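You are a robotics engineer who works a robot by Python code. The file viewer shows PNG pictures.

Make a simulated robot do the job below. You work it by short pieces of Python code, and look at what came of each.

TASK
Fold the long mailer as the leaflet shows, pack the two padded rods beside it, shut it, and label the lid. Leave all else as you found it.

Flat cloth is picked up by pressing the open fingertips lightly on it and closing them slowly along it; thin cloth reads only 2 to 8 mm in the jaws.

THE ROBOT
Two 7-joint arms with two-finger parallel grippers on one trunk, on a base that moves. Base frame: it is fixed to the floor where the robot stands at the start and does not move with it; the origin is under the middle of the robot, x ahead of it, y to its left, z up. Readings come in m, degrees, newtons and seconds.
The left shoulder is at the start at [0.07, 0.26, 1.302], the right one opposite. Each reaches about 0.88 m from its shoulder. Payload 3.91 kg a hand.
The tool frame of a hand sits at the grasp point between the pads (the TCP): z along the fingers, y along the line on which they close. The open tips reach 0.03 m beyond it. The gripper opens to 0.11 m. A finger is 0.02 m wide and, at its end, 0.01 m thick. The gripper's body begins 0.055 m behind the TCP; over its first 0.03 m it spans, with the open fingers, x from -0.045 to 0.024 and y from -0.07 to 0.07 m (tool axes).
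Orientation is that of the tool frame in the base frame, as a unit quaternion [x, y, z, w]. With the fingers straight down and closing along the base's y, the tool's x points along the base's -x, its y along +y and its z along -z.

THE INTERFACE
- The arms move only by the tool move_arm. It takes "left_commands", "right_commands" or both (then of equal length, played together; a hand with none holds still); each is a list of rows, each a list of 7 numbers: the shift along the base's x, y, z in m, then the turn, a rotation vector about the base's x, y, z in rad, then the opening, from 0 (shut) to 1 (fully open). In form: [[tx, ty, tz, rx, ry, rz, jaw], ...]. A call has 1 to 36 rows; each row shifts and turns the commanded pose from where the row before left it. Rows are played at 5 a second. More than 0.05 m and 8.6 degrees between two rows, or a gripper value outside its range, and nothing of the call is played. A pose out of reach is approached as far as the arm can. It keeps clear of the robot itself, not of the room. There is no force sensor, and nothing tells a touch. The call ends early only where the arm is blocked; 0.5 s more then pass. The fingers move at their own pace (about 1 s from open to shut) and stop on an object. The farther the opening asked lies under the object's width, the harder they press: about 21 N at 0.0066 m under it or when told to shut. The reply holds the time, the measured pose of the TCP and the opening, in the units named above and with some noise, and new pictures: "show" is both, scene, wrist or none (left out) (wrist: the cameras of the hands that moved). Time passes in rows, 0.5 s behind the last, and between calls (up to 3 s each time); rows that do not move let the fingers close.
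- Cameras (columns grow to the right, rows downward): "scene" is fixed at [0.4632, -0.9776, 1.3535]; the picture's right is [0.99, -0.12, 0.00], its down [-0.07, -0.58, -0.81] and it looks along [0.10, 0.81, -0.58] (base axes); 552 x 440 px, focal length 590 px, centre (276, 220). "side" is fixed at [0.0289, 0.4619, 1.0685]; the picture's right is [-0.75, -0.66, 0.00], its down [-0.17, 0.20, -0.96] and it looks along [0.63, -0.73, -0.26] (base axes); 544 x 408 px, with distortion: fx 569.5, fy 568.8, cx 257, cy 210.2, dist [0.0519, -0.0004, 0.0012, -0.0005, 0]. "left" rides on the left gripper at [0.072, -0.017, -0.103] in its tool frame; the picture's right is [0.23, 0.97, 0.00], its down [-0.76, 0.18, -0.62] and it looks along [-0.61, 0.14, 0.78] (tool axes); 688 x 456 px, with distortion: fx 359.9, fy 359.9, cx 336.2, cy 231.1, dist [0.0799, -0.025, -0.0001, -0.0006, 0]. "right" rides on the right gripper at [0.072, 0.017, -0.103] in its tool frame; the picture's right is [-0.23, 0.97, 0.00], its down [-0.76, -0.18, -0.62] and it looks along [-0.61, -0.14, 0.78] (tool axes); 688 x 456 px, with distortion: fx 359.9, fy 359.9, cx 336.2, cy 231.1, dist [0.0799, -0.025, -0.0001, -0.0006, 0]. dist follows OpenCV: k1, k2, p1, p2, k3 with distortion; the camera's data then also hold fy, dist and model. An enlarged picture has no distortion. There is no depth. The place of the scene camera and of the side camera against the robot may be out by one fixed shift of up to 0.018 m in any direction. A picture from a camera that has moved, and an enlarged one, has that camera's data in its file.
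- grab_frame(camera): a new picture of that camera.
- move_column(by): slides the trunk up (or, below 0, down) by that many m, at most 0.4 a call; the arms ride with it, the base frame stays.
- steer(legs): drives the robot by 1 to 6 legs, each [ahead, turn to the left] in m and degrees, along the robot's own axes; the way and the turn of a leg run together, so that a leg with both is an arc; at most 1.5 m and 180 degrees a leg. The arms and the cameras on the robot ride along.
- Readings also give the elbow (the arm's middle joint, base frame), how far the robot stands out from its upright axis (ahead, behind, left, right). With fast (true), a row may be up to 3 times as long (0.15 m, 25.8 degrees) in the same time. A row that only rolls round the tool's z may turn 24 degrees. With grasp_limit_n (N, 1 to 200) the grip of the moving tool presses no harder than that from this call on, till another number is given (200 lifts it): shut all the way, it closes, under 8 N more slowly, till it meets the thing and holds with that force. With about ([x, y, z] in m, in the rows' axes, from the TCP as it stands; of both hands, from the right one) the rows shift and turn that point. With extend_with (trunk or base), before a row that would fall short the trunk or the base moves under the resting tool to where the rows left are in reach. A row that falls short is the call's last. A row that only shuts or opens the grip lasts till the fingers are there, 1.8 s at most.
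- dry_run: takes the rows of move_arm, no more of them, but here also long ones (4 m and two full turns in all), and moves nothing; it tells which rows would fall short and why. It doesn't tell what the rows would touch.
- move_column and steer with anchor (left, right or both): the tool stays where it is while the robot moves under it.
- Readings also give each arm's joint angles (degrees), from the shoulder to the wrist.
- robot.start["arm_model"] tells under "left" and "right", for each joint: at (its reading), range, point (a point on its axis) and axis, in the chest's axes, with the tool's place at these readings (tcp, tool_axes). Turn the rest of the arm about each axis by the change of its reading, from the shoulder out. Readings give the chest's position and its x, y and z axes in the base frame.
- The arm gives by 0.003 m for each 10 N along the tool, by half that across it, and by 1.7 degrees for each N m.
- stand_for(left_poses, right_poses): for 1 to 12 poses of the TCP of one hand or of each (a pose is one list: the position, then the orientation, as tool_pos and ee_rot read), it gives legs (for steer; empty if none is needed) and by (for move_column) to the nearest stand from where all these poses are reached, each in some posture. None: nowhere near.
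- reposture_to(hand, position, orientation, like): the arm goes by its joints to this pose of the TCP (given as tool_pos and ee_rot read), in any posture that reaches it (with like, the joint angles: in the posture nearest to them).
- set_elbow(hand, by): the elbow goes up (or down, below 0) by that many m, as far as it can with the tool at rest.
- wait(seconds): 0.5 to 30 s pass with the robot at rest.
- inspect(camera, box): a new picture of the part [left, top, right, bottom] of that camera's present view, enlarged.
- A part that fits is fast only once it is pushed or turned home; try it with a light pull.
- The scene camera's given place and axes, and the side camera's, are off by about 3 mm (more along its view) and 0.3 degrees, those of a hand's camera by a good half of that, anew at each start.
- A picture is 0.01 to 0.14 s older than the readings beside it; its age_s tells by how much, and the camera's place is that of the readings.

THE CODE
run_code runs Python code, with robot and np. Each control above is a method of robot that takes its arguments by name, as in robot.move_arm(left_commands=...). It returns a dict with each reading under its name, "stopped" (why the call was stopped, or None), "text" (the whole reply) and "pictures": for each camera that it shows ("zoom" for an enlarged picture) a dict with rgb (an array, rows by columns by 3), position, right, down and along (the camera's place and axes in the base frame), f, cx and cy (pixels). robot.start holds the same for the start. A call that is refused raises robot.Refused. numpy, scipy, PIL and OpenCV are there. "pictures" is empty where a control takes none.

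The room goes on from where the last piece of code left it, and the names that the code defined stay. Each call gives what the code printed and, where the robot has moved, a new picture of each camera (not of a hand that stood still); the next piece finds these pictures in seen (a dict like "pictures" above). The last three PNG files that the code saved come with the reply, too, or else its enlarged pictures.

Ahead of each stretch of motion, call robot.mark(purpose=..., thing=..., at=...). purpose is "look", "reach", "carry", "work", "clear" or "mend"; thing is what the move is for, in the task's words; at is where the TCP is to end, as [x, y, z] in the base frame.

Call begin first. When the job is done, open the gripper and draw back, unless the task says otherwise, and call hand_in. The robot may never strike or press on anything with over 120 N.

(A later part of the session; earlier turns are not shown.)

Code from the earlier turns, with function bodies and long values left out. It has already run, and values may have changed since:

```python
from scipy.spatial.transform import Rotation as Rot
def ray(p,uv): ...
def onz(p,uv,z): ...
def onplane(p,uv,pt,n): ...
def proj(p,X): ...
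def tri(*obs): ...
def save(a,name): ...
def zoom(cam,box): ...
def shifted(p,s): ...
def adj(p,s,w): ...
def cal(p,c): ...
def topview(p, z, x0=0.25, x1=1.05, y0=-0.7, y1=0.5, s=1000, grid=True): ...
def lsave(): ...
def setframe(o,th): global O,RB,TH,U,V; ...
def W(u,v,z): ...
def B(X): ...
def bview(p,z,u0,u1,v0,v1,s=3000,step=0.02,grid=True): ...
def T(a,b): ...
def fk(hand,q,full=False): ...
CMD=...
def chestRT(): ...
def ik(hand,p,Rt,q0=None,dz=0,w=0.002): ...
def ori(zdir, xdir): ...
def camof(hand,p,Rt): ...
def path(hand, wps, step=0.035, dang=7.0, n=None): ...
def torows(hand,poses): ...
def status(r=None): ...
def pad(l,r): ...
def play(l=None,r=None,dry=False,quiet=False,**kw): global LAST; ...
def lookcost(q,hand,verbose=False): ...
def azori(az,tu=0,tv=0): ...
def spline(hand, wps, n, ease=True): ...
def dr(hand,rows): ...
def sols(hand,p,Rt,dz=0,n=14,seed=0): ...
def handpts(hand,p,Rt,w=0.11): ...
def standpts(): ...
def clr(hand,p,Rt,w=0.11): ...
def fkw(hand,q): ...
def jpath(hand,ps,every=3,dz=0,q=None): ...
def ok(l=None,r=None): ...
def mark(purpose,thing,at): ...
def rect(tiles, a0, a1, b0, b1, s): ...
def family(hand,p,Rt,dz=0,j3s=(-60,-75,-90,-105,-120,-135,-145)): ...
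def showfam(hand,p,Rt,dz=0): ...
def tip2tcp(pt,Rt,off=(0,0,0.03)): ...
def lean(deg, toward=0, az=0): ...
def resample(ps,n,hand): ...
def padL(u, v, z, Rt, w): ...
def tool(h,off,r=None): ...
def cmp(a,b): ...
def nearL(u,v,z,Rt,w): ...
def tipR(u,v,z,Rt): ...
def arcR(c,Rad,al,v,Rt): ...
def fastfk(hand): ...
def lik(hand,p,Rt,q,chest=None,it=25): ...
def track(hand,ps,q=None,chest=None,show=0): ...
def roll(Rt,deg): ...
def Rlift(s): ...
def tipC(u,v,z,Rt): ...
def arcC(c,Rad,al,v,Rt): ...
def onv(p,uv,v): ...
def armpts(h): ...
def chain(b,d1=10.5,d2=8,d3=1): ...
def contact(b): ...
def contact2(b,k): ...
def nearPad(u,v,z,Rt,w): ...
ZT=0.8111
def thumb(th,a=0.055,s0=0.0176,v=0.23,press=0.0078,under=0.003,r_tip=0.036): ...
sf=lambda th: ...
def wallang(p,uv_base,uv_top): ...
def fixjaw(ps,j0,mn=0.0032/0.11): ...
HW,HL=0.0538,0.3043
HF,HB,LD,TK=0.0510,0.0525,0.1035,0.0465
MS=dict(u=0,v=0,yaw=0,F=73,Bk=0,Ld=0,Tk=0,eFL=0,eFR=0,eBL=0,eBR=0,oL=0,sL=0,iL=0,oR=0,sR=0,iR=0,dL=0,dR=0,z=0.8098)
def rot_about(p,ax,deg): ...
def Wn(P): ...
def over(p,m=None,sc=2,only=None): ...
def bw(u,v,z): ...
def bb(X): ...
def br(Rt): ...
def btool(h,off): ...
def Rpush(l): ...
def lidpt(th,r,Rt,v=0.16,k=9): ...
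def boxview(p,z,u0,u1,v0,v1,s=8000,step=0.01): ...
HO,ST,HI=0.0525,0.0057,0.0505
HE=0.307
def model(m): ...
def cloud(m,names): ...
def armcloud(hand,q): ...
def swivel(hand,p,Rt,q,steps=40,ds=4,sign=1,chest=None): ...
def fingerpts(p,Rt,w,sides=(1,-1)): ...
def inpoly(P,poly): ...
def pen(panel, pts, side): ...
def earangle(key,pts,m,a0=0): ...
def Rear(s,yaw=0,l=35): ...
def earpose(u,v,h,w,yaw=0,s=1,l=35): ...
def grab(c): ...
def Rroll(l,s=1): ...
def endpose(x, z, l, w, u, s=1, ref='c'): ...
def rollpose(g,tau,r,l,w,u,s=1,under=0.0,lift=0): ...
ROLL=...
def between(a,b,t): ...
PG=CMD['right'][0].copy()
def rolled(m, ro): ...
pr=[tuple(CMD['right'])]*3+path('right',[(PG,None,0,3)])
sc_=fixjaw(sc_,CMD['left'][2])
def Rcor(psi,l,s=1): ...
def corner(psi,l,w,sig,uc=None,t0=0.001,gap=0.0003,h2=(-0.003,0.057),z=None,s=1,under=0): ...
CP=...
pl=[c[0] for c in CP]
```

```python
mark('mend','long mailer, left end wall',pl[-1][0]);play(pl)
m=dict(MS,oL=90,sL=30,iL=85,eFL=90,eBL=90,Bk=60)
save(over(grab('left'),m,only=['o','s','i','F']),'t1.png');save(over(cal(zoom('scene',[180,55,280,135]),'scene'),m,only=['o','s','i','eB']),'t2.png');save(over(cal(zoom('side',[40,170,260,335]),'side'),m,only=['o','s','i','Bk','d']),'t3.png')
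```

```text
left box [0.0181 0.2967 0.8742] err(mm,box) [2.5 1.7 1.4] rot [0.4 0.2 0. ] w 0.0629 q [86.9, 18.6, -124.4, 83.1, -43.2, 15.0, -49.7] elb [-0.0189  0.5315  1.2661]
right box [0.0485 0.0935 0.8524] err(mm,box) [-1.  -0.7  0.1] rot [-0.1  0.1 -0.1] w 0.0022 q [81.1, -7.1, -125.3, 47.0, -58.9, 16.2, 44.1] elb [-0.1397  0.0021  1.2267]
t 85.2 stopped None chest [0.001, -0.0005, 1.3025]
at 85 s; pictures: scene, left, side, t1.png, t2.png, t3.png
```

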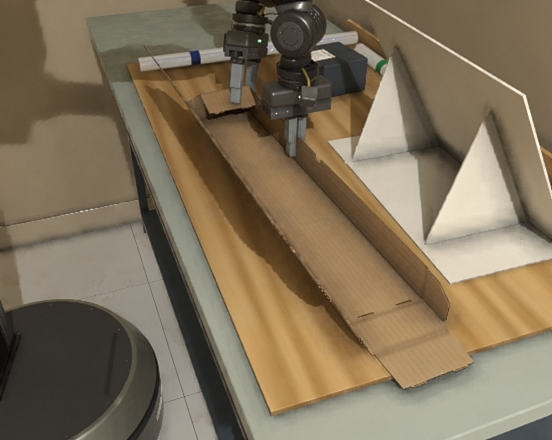

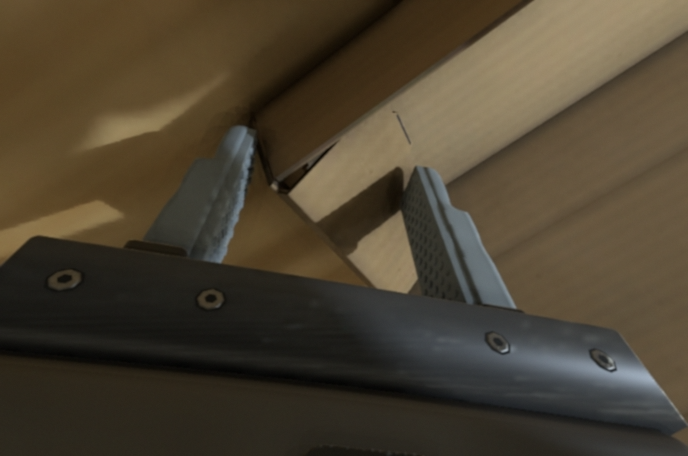

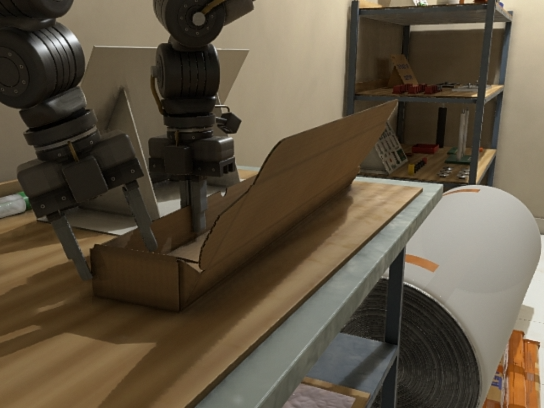

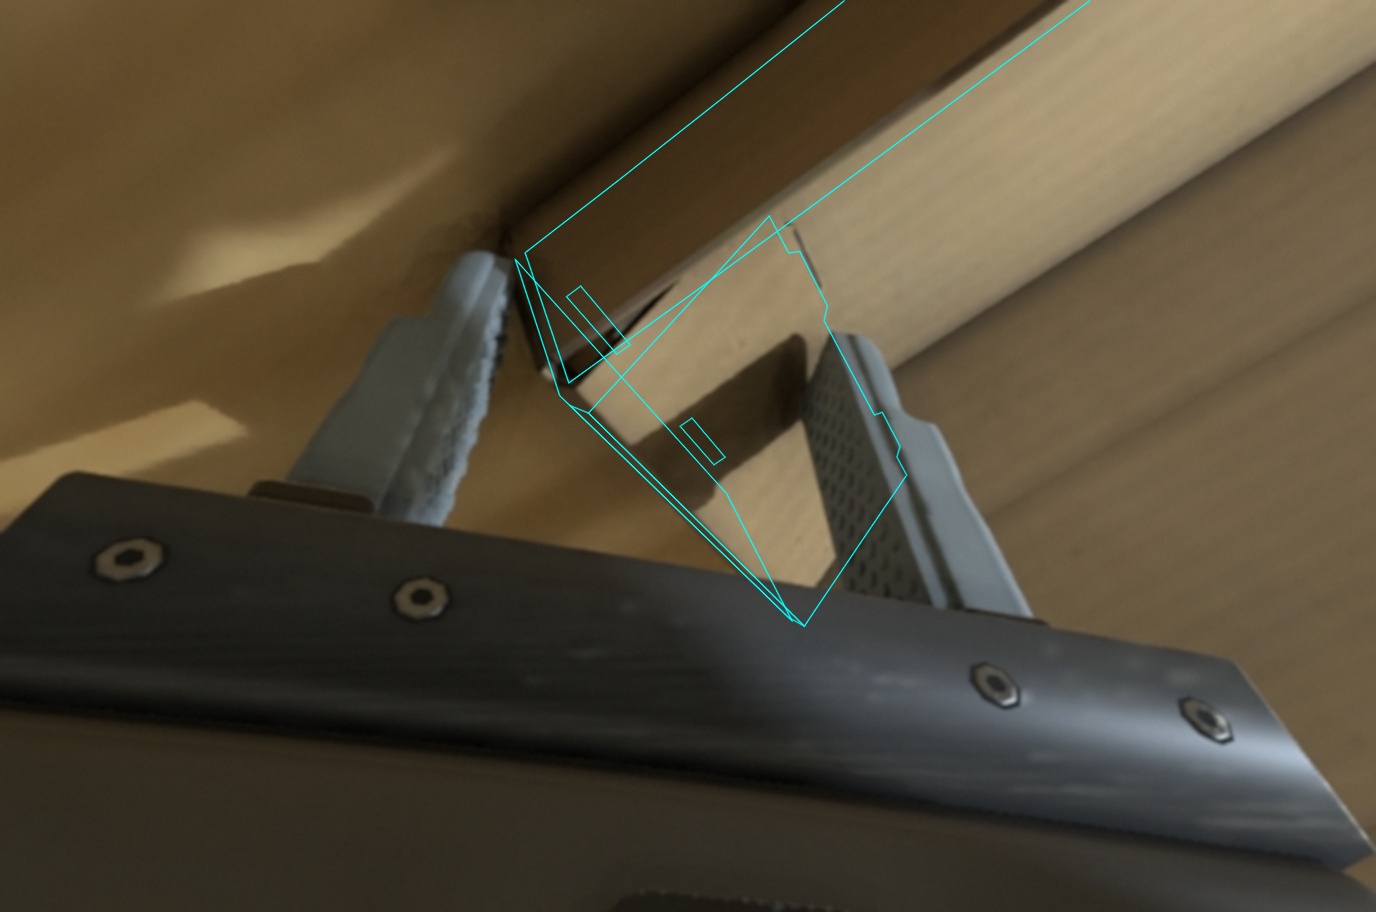

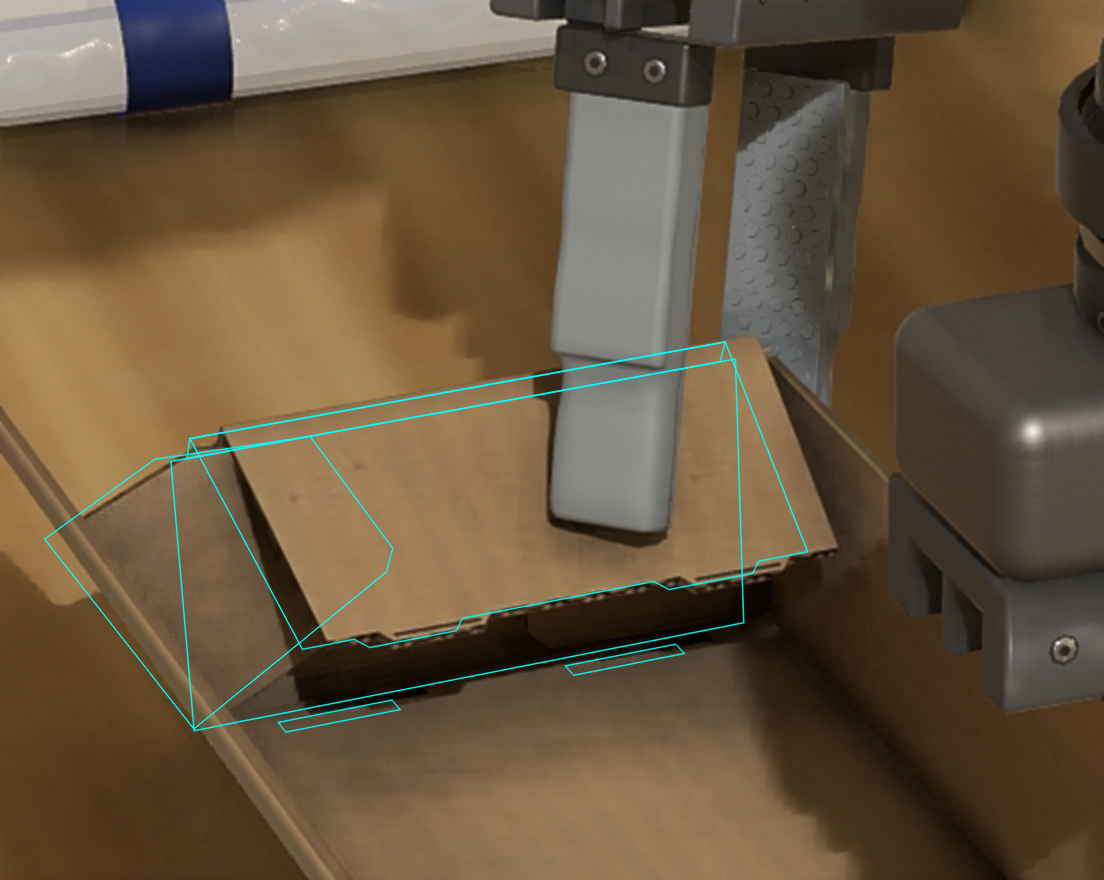

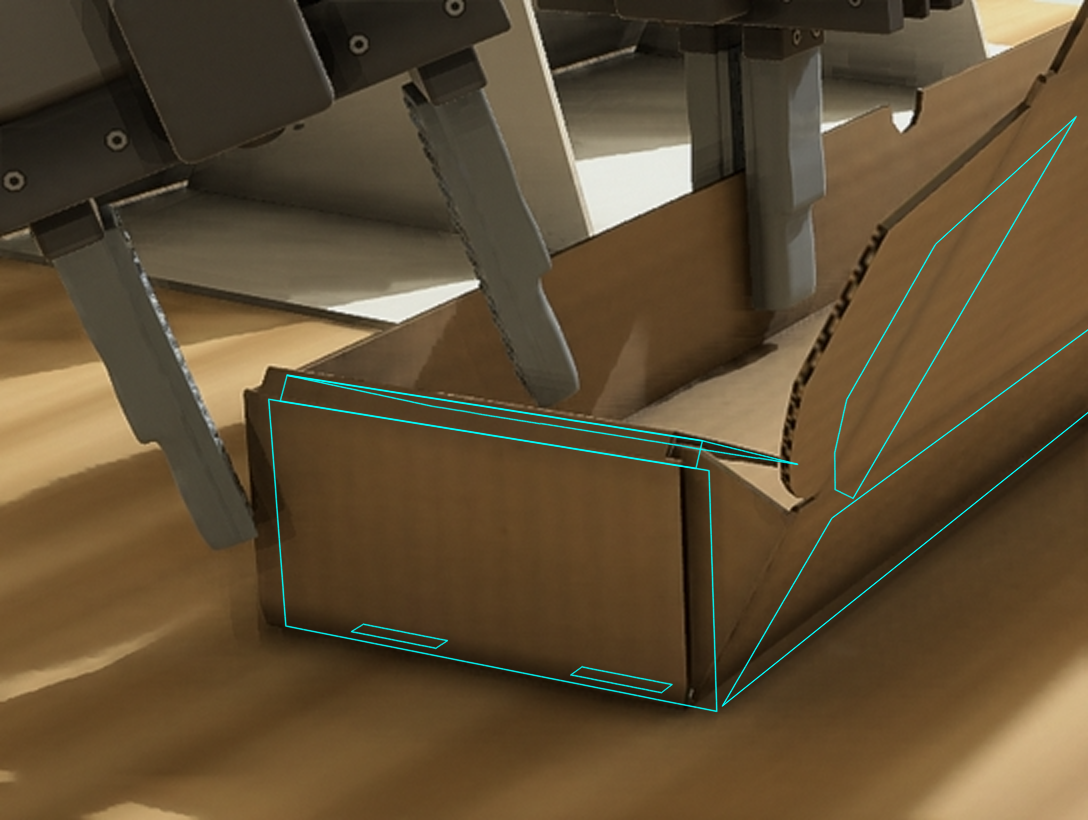

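```python
MS.update(u=0.0012,yaw=4.05,v=0.0,oL=90,sL=30,iL=85,eFL=90,eBL=90,Bk=60,Ld=-3)
sd=grab('side');s_=grab('scene');save(over(sd,only=['Ld','Tk','d','Bk','oL']),'t1.png');save(over(s_,only=['Ld','Tk','d','Bk','o','i','F']),'t2.png')
```

```text
at 85 s; pictures: t1.png, t2.png
```

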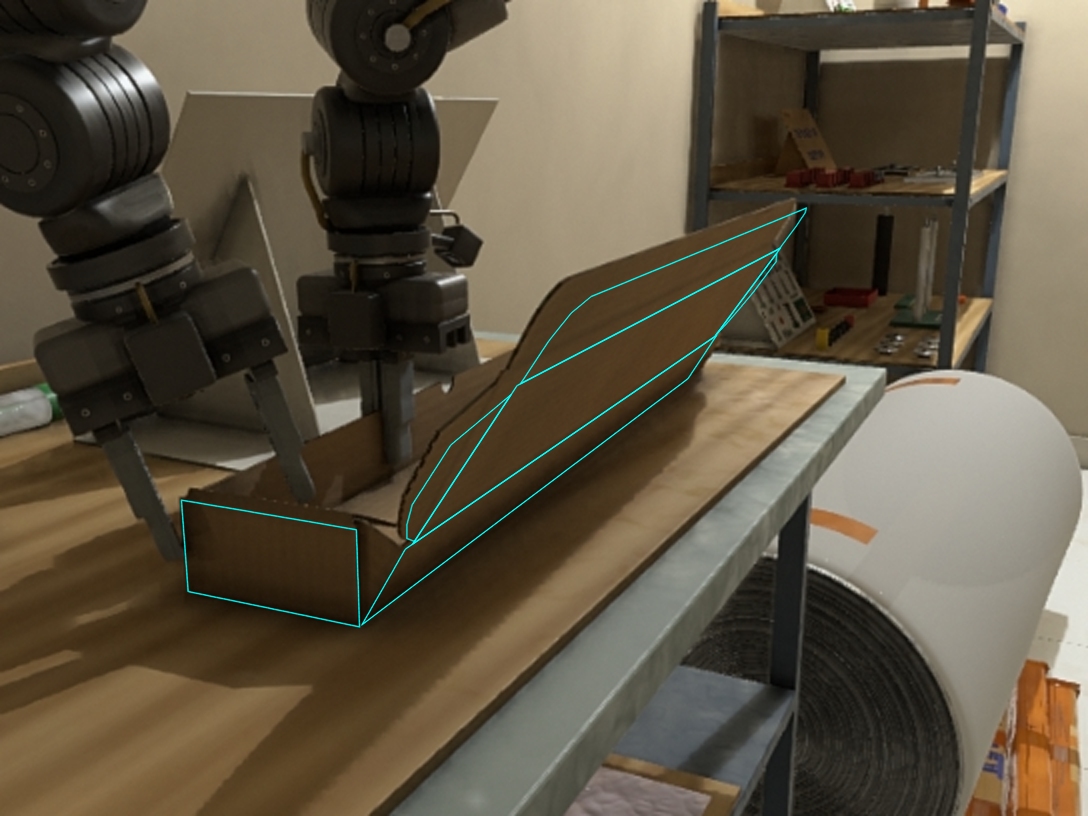

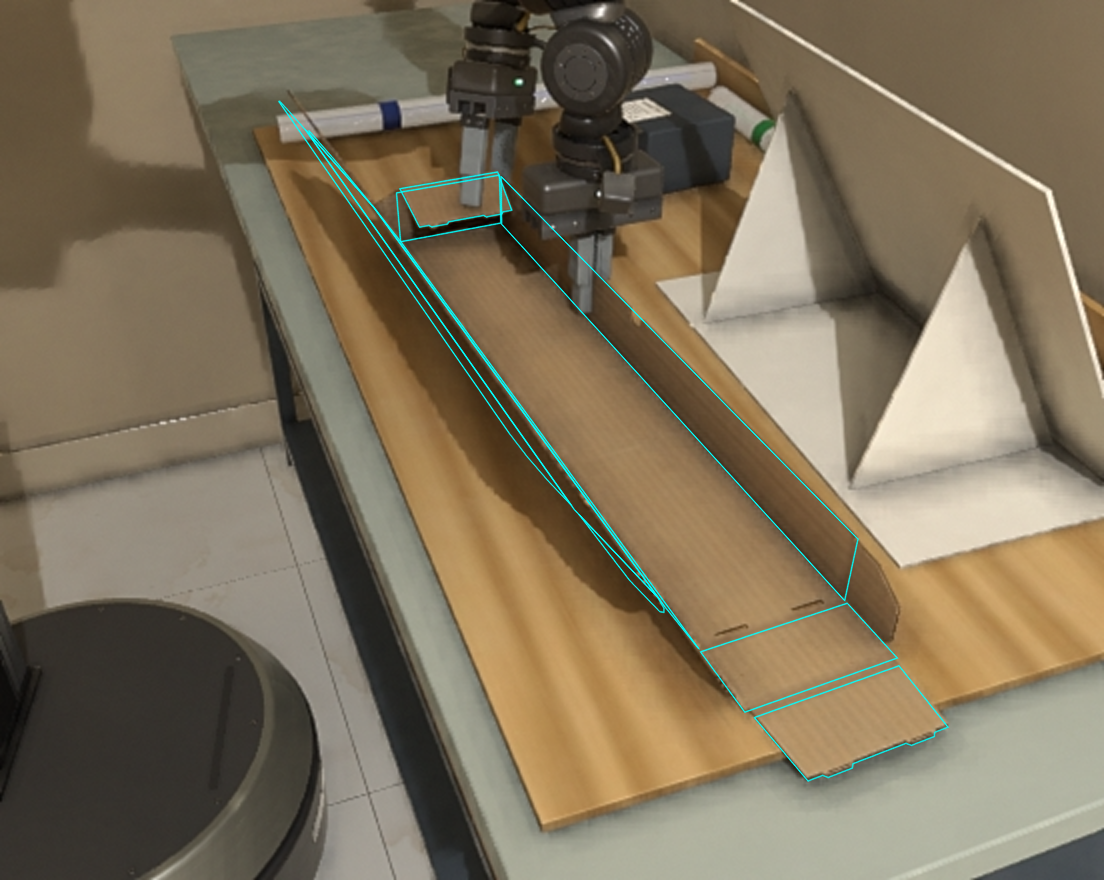

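```python
MS.update(Bk=61,Ld=0)
def lidgrip(th,r,l,w,v=0.13,off=0):
    a=np.radians(th);Rt=br(lean(l,0,270));n=np.array([np.sin(a),np.cos(a)])
    c=np.array([-HW-r*np.cos(a),0.8098+r*np.sin(a)])+off*n
    return (tip2tcp(bw(c[0],v,c[1]),Rt),Rt,w/0.11)
g0=lidgrip(61,0.222,16,0.055);g1=lidgrip(61,0.135,19,0.055,off=-0.004)
pr=[(CMD['right'][0]+0.004*U,CMD['right'][1],0.3)]*2
CMDs=CMD['right'];CMD['right']=list(pr[-1])
pr+=spline('right',[(bw(0.052,0.09,0.90),br(lean(2,0,270)),0.4),(bw(0.0,0.105,1.02),br(lean(10,0,270)),0.5),(bw(-0.115,0.125,1.062),g0[1],0.5),g0,g1],15)
CMD['right']=CMDs;pr=fixjaw(pr,0)
LID=cloud(MS,['Ld','Tk','d'])
E,M_,D,Q=track('right',pr,show=3);print([round(LID.query(handpts('right',p,R,j*0.11))[0].min(),3) for p,R,j in pr])
if ok(None,pr):
    mark('reach','long mailer, lid',g1[0]);play(None,pr)
    save(over(grab('left'),only=['o','s','i','F']),'t1.png');save(over(cal(zoom('scene',[180,55,280,135]),'scene'),only=['o','s','i','eB','F']),'t2.png')
```

```text
1 [  81.   -8. -126.   45.  -59.   18.   43.] 0.0 elb [-0.14  0.01  1.23] stand 0.047
4 [  88.   -0. -118.   64.  -62.    8.   51.] 0.0 elb [-0.14 -0.04  1.28] stand 0.071
7 [  97.    7. -111.   89.  -67.    0.   65.] 0.0 elb [-0.15 -0.09  1.34] stand 0.096
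10 [ 103.   11. -106.  112.  -71.   -6.   83.] 0.0 elb [-0.16 -0.11  1.38] stand 0.174
13 [ 105.    9. -106.  135.  -75.  -14.  108.] 0.0 elb [-0.16 -0.09  1.39] stand 0.273
16 [  95.    5. -113.  134.  -76.  -28.  111.] 0.0 elb [-0.14 -0.08  1.33] stand 0.283
17 [  90.    7. -114.  126.  -74.  -32.  101.] 0.0001 elb [-0.15 -0.09  1.29] stand 0.263
[np.float64(0.086), np.float64(0.086), np.float64(0.095), np.float64(0.099), np.float64(0.104), np.float64(0.107), np.float64(0.108), np.float64(0.102), np.float64(0.09), np.float64(0.071), np.float64(0.05), np.float64(0.037), np.float64(0.033), np.float64(0.032), np.float64(0.02), np.float64(0.016), np.float64(0.019)]
17 rows: every row is in reach
left box [0.0166 0.2943 0.8728] err(mm,box) [ 1.1 -0.7 -0. ] rot [-0.   0.2 -0.2] w 0.0621 q [87.2, 18.1, -126.0, 83.2, -41.4, 15.5, -48.9] elb [-0.0185  0.5287  1.2693]
right box [-0.1403  0.1196  0.9556] err(mm,box) [-0.1 -0.7  1.3] rot [-0.   0.1 -0. ] w 0.0554 q [94.9, 5.0, -120.1, 126.1, -66.3, -31.5, 101.3] elb [-0.1422 -0.0741  1.324 ]
t 89.9 stopped None chest [-0.0004, 0.0006, 1.3052]
at 90 s; pictures: scene, right, side, t1.png, t2.png
```

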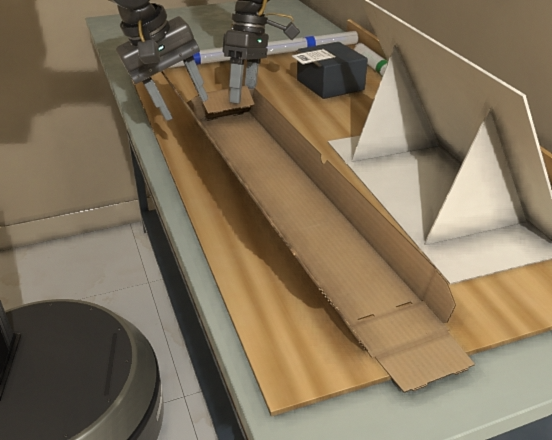

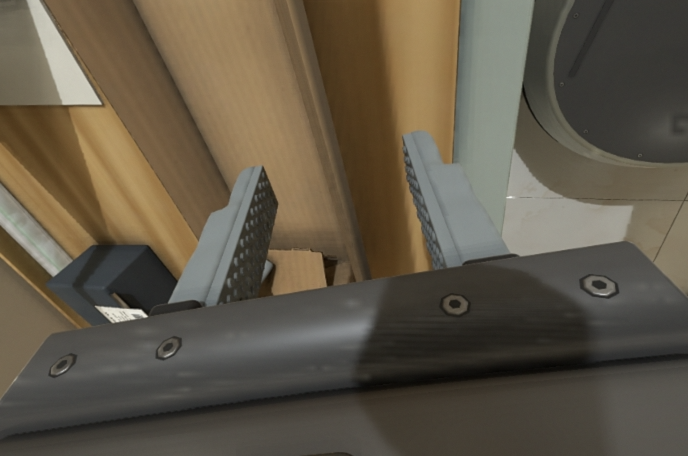

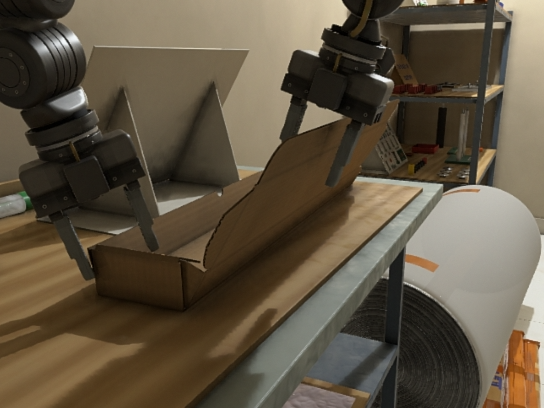

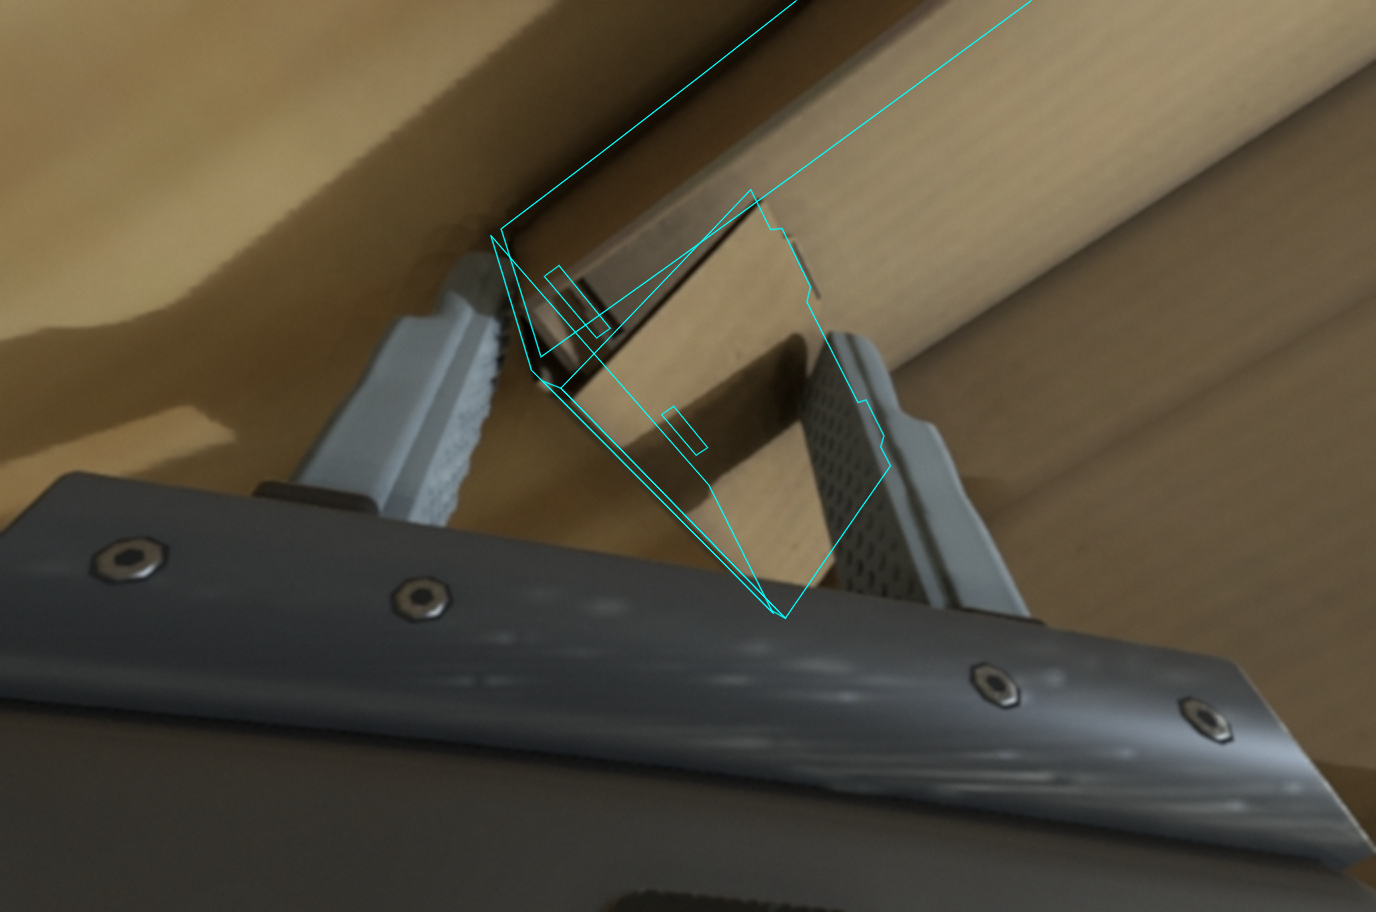

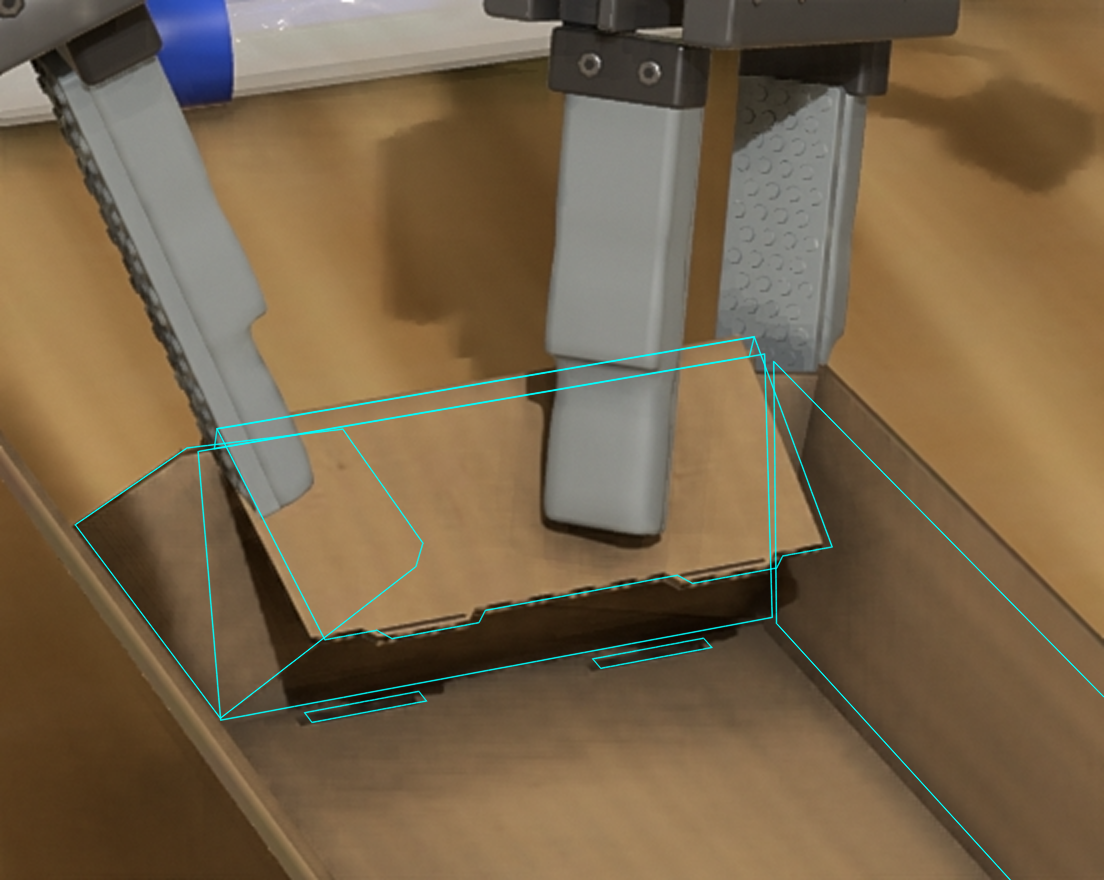

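```python
print(MS)
status()
print(ROLL)
```

```text
{'u': 0.0012, 'v': 0.0, 'yaw': 4.05, 'F': 89, 'Bk': 61, 'Ld': 0, 'Tk': 0, 'eFL': 90, 'eFR': 0, 'eBL': 90, 'eBR': 0, 'oL': 90, 'sL': 30, 'iL': 85, 'oR': 0, 'sR': 0, 'iR': 0, 'dL': 0, 'dR': 0, 'z': 0.8098}
left box [0.0166 0.2943 0.8728] err(mm,box) [ 1.1 -0.7 -0. ] rot [-0.   0.2 -0.2] w 0.0621 q [87.2, 18.1, -126.0, 83.2, -41.4, 15.5, -48.9] elb [-0.0185  0.5287  1.2693]
right box [-0.1403  0.1196  0.9556] err(mm,box) [-0.1 -0.7  1.3] rot [-0.   0.1 -0. ] w 0.0554 q [94.9, 5.0, -120.1, 126.1, -66.3, -31.5, 101.3] elb [-0.1422 -0.0741  1.324 ]
t 89.9 stopped None chest [-0.0004, 0.0006, 1.3052]
[(22, 4, 0.028, 47, 0, 0.028), (38, 8, 0.03, 46, 0, 0.024), (54, 10, 0.032, 44, 0, 0.018), (70, 10, 0.034, 42, 0.012, 0.012), (83, 12, 0.036, 40, 0.028, 0.006), (90, 24, 0.038, 37, 0.042, 0.002), (91, 46, 0.038, 34, 0.048, 0), (91, 68, 0.038, 30, 0.048, 0), (91, 90, 0.038, 26, 0.0515, 0), (90, 110, 0.038, 20, None, 0), (90, 128, 0.038, 14, None, 0), (90, 145, 0.038, 8, None, 0), (90, 160, 0.038, 3, None, 0), (90, 172, 0.038, 0, None, 0), (90, 180, 0.038, 0, None, 0)]
at 90 s; pictures: none, as the robot has not moved
```

```python
P={c:grab(c) for c in ['scene','side','left','right']}
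from PIL import Image
def sv(a,name): Image.fromarray(np.asarray(a).astype(np.uint8)).save(name)
import cv2
def up(p,s=2): return cv2.resize(p['rgb'],None,fx=s,fy=s,interpolation=cv2.INTER_CUBIC)
sv(up(P['scene']),'a.png'); sv(up(P['side']),'b.png'); sv(up(P['left']),'c.png')
```

```text
at 90 s; pictures: a.png, b.png, c.png
```

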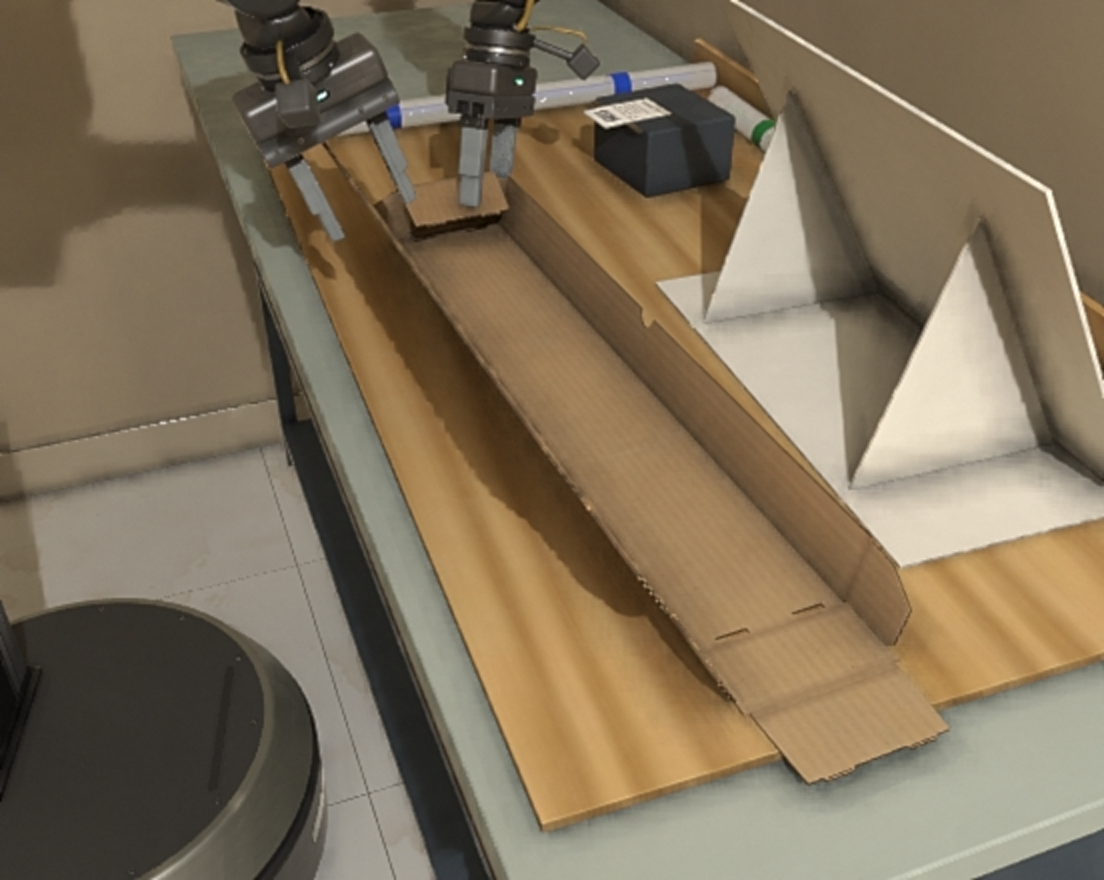

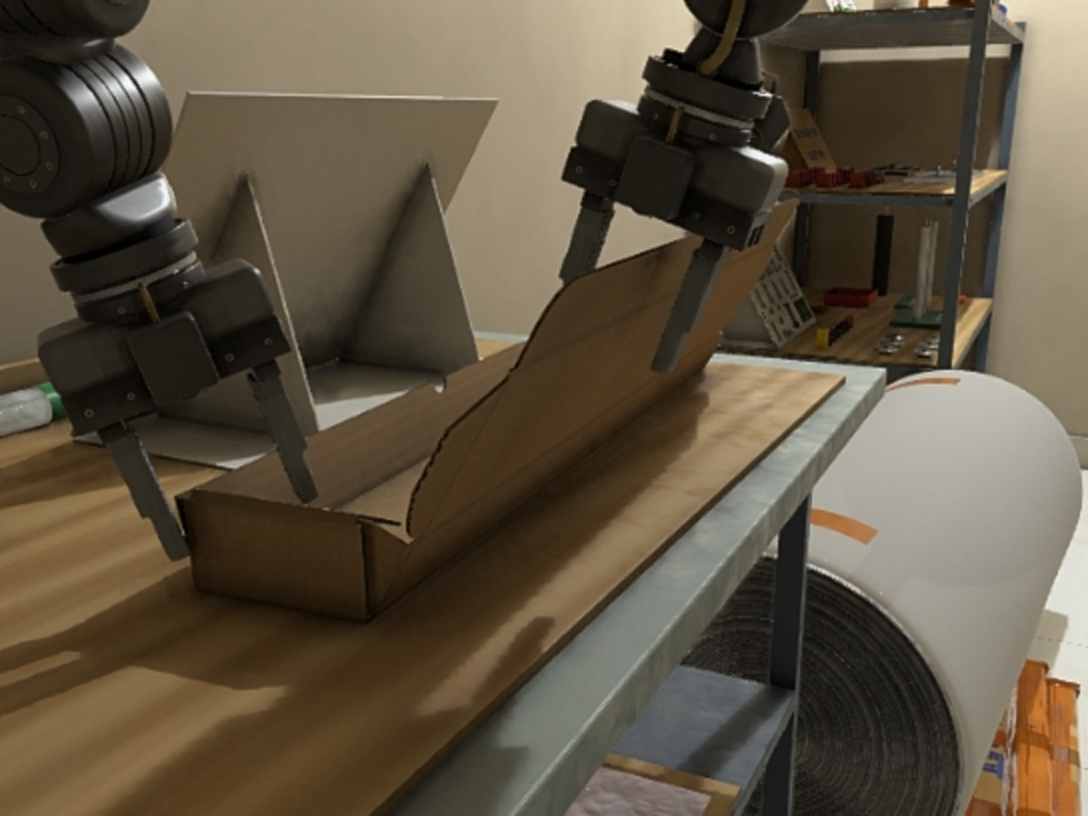

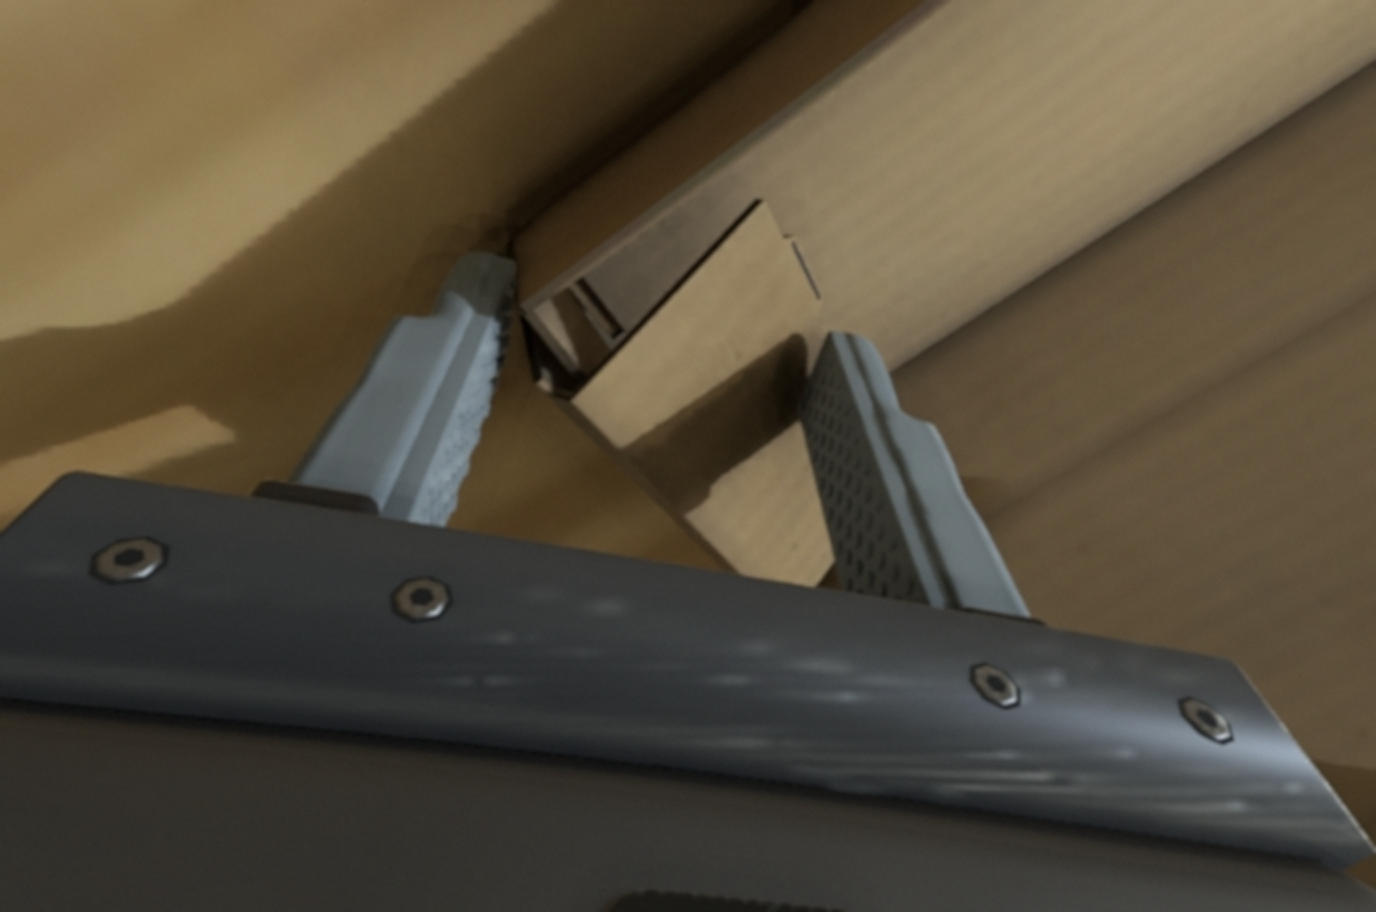

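```python
print(HW,HB,HE,HO,ST,ZT)
MS.update(yaw=4.3,F=76)
P['right']=grab('right')
save(over(P['left'],MS),'a.png');save(over(P['side'],MS),'b.png');save(over(P['right'],MS),'c.png')
```

```text
0.0538 0.0525 0.307 0.0525 0.0057 0.8111
at 90 s; pictures: a.png, b.png, c.png
```

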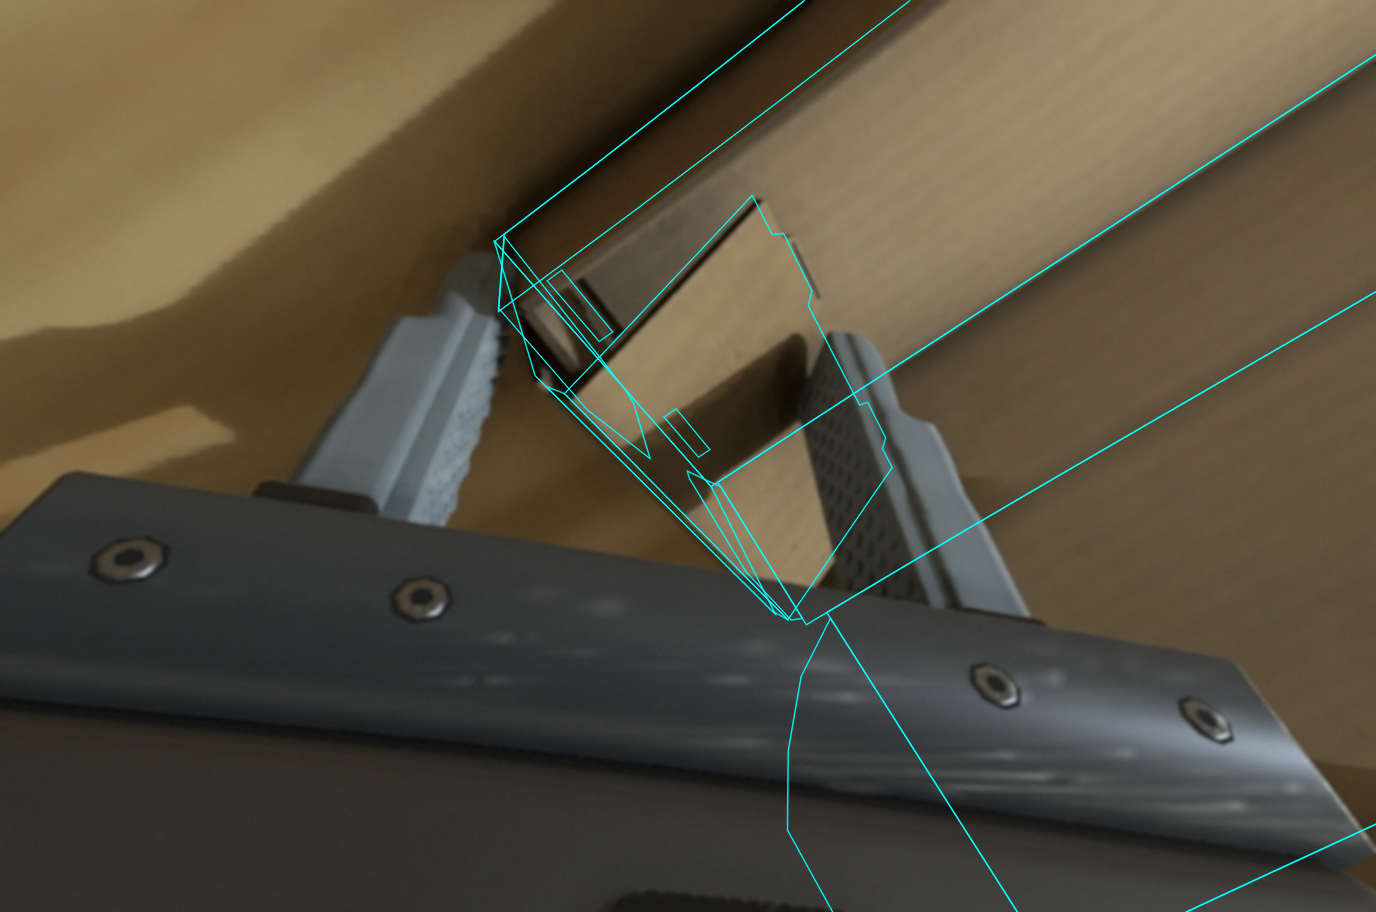

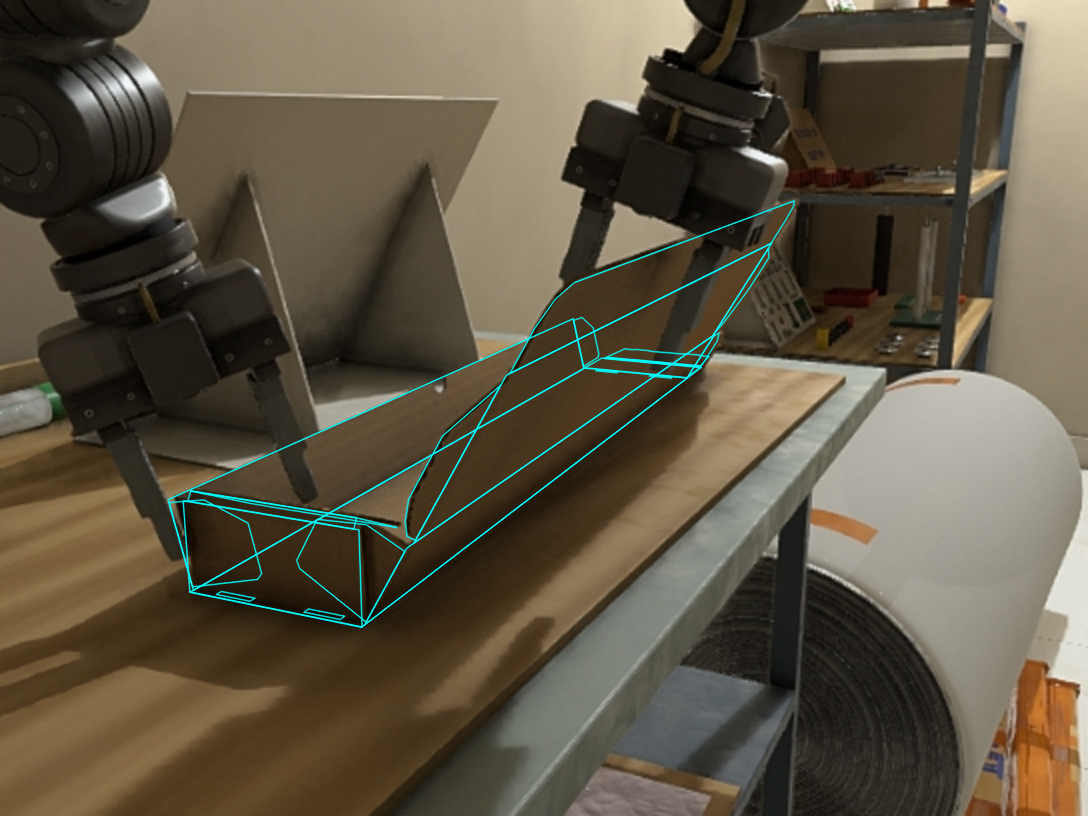

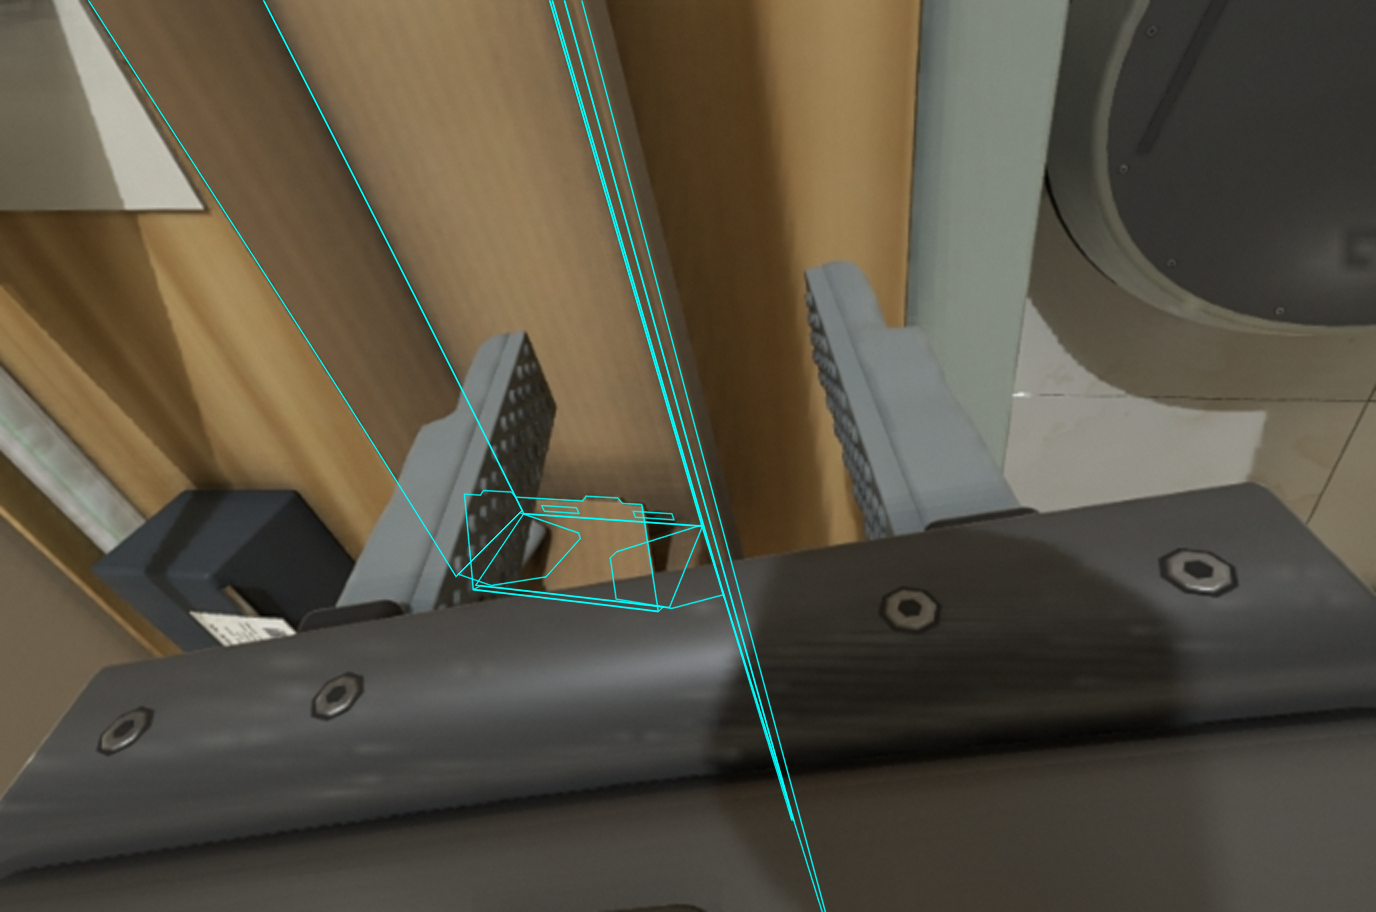

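```python
zl=zoom('left',[230,80,430,230]);zs=zoom('side',[70,220,230,330]);zc=zoom('scene',[300,260,490,410])
for z_,n in((zl,'a.png'),(zs,'b.png'),(zc,'c.png')): print(z_['rgb'].shape)
zs=cal(zs,'side');zc=cal(zc,'scene')
save(np.hstack([zl['rgb'],over(zl,MS,1)]),'a.png');save(np.hstack([zs['rgb'],over(zs,MS,1)]),'b.png');save(np.hstack([zc['rgb'],over(zc,MS,1)]),'c.png')
```

```text
(452, 688, 3)
(410, 544, 3)
(440, 552, 3)
at 90 s; pictures: a.png, b.png, c.png
```

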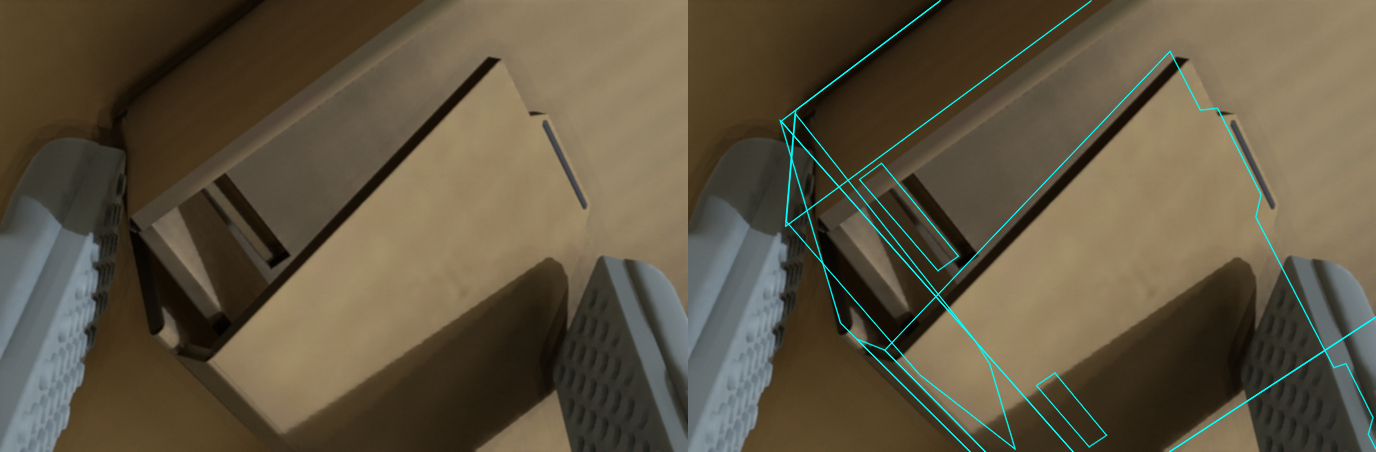

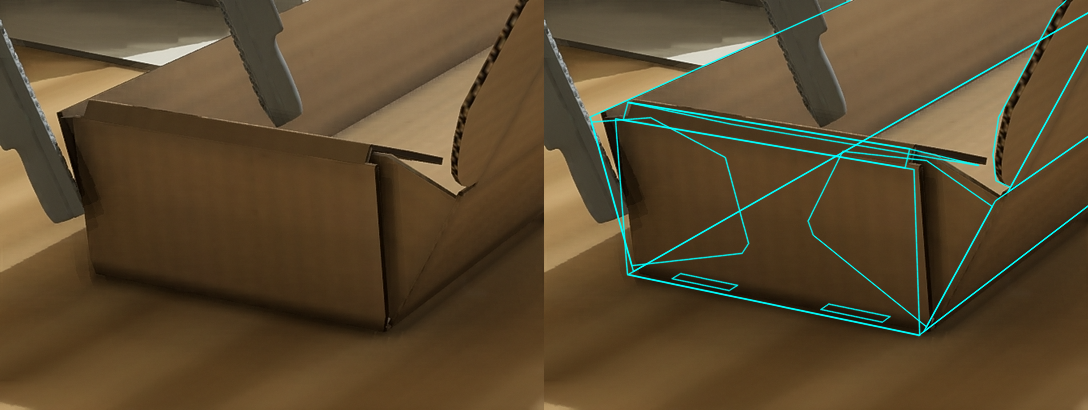

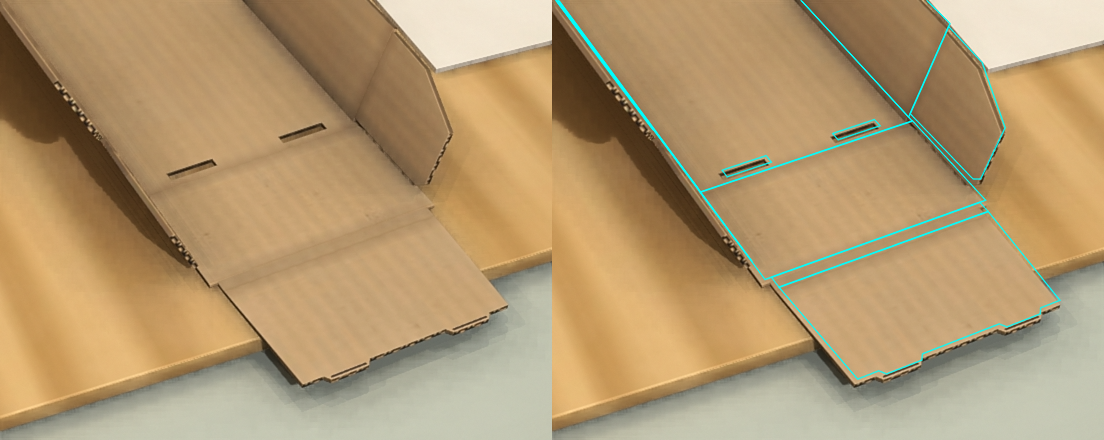

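```python
for uv in[(226,175),(290,254),(271,270)]: print('L',np.round(bb(onz(zl,uv,ZT)),4))
for uv in[(279,135),(322,123),(326,129),(284,141),(167,172),(212,159),(217,165),(171,178)]: print('R',np.round(bb(onz(zc,uv,ZT)),4))
for uv in[(130,218),(143,232)]: print('Ftop',np.round(bb(onz(zl,uv,0.8098+0.0515)),4))
for uv in[(152,332),(163,330)]: print('otop',np.round(bb(onz(zl,uv,0.8098+0.0525)),4))
print('ob',np.round(bb(onz(zs,(385,329),0.8098)),4))
print('fingers',np.round(btool('left',[0,0.031,0.03]),4),np.round(btool('left',[0,-0.031,0.03]),4))
```

```text
L [0.0347 0.2965 0.8111]
L [0.0158 0.2965 0.8111]
L [0.0154 0.3007 0.8111]
R [ 0.015  -0.3015  0.8111]
R [ 0.0366 -0.3027  0.8111]
R [ 0.036  -0.3066  0.8111]
R [ 0.0149 -0.3056  0.8111]
R [-0.0415 -0.3014  0.8111]
R [-0.0197 -0.3024  0.8111]
R [-0.0196 -0.3064  0.8111]
R [-0.0417 -0.3052  0.8111]
Ftop [0.0654 0.3009 0.8613]
Ftop [0.0632 0.3009 0.8613]
otop [0.053  0.3078 0.8623]
otop [0.0523 0.3067 0.8623]
ob [-0.0546  0.3024  0.8098]
fingers [0.0103 0.2646 0.8539] [0.0514 0.3068 0.8346]
at 90 s; pictures: none, as the robot has not moved
```

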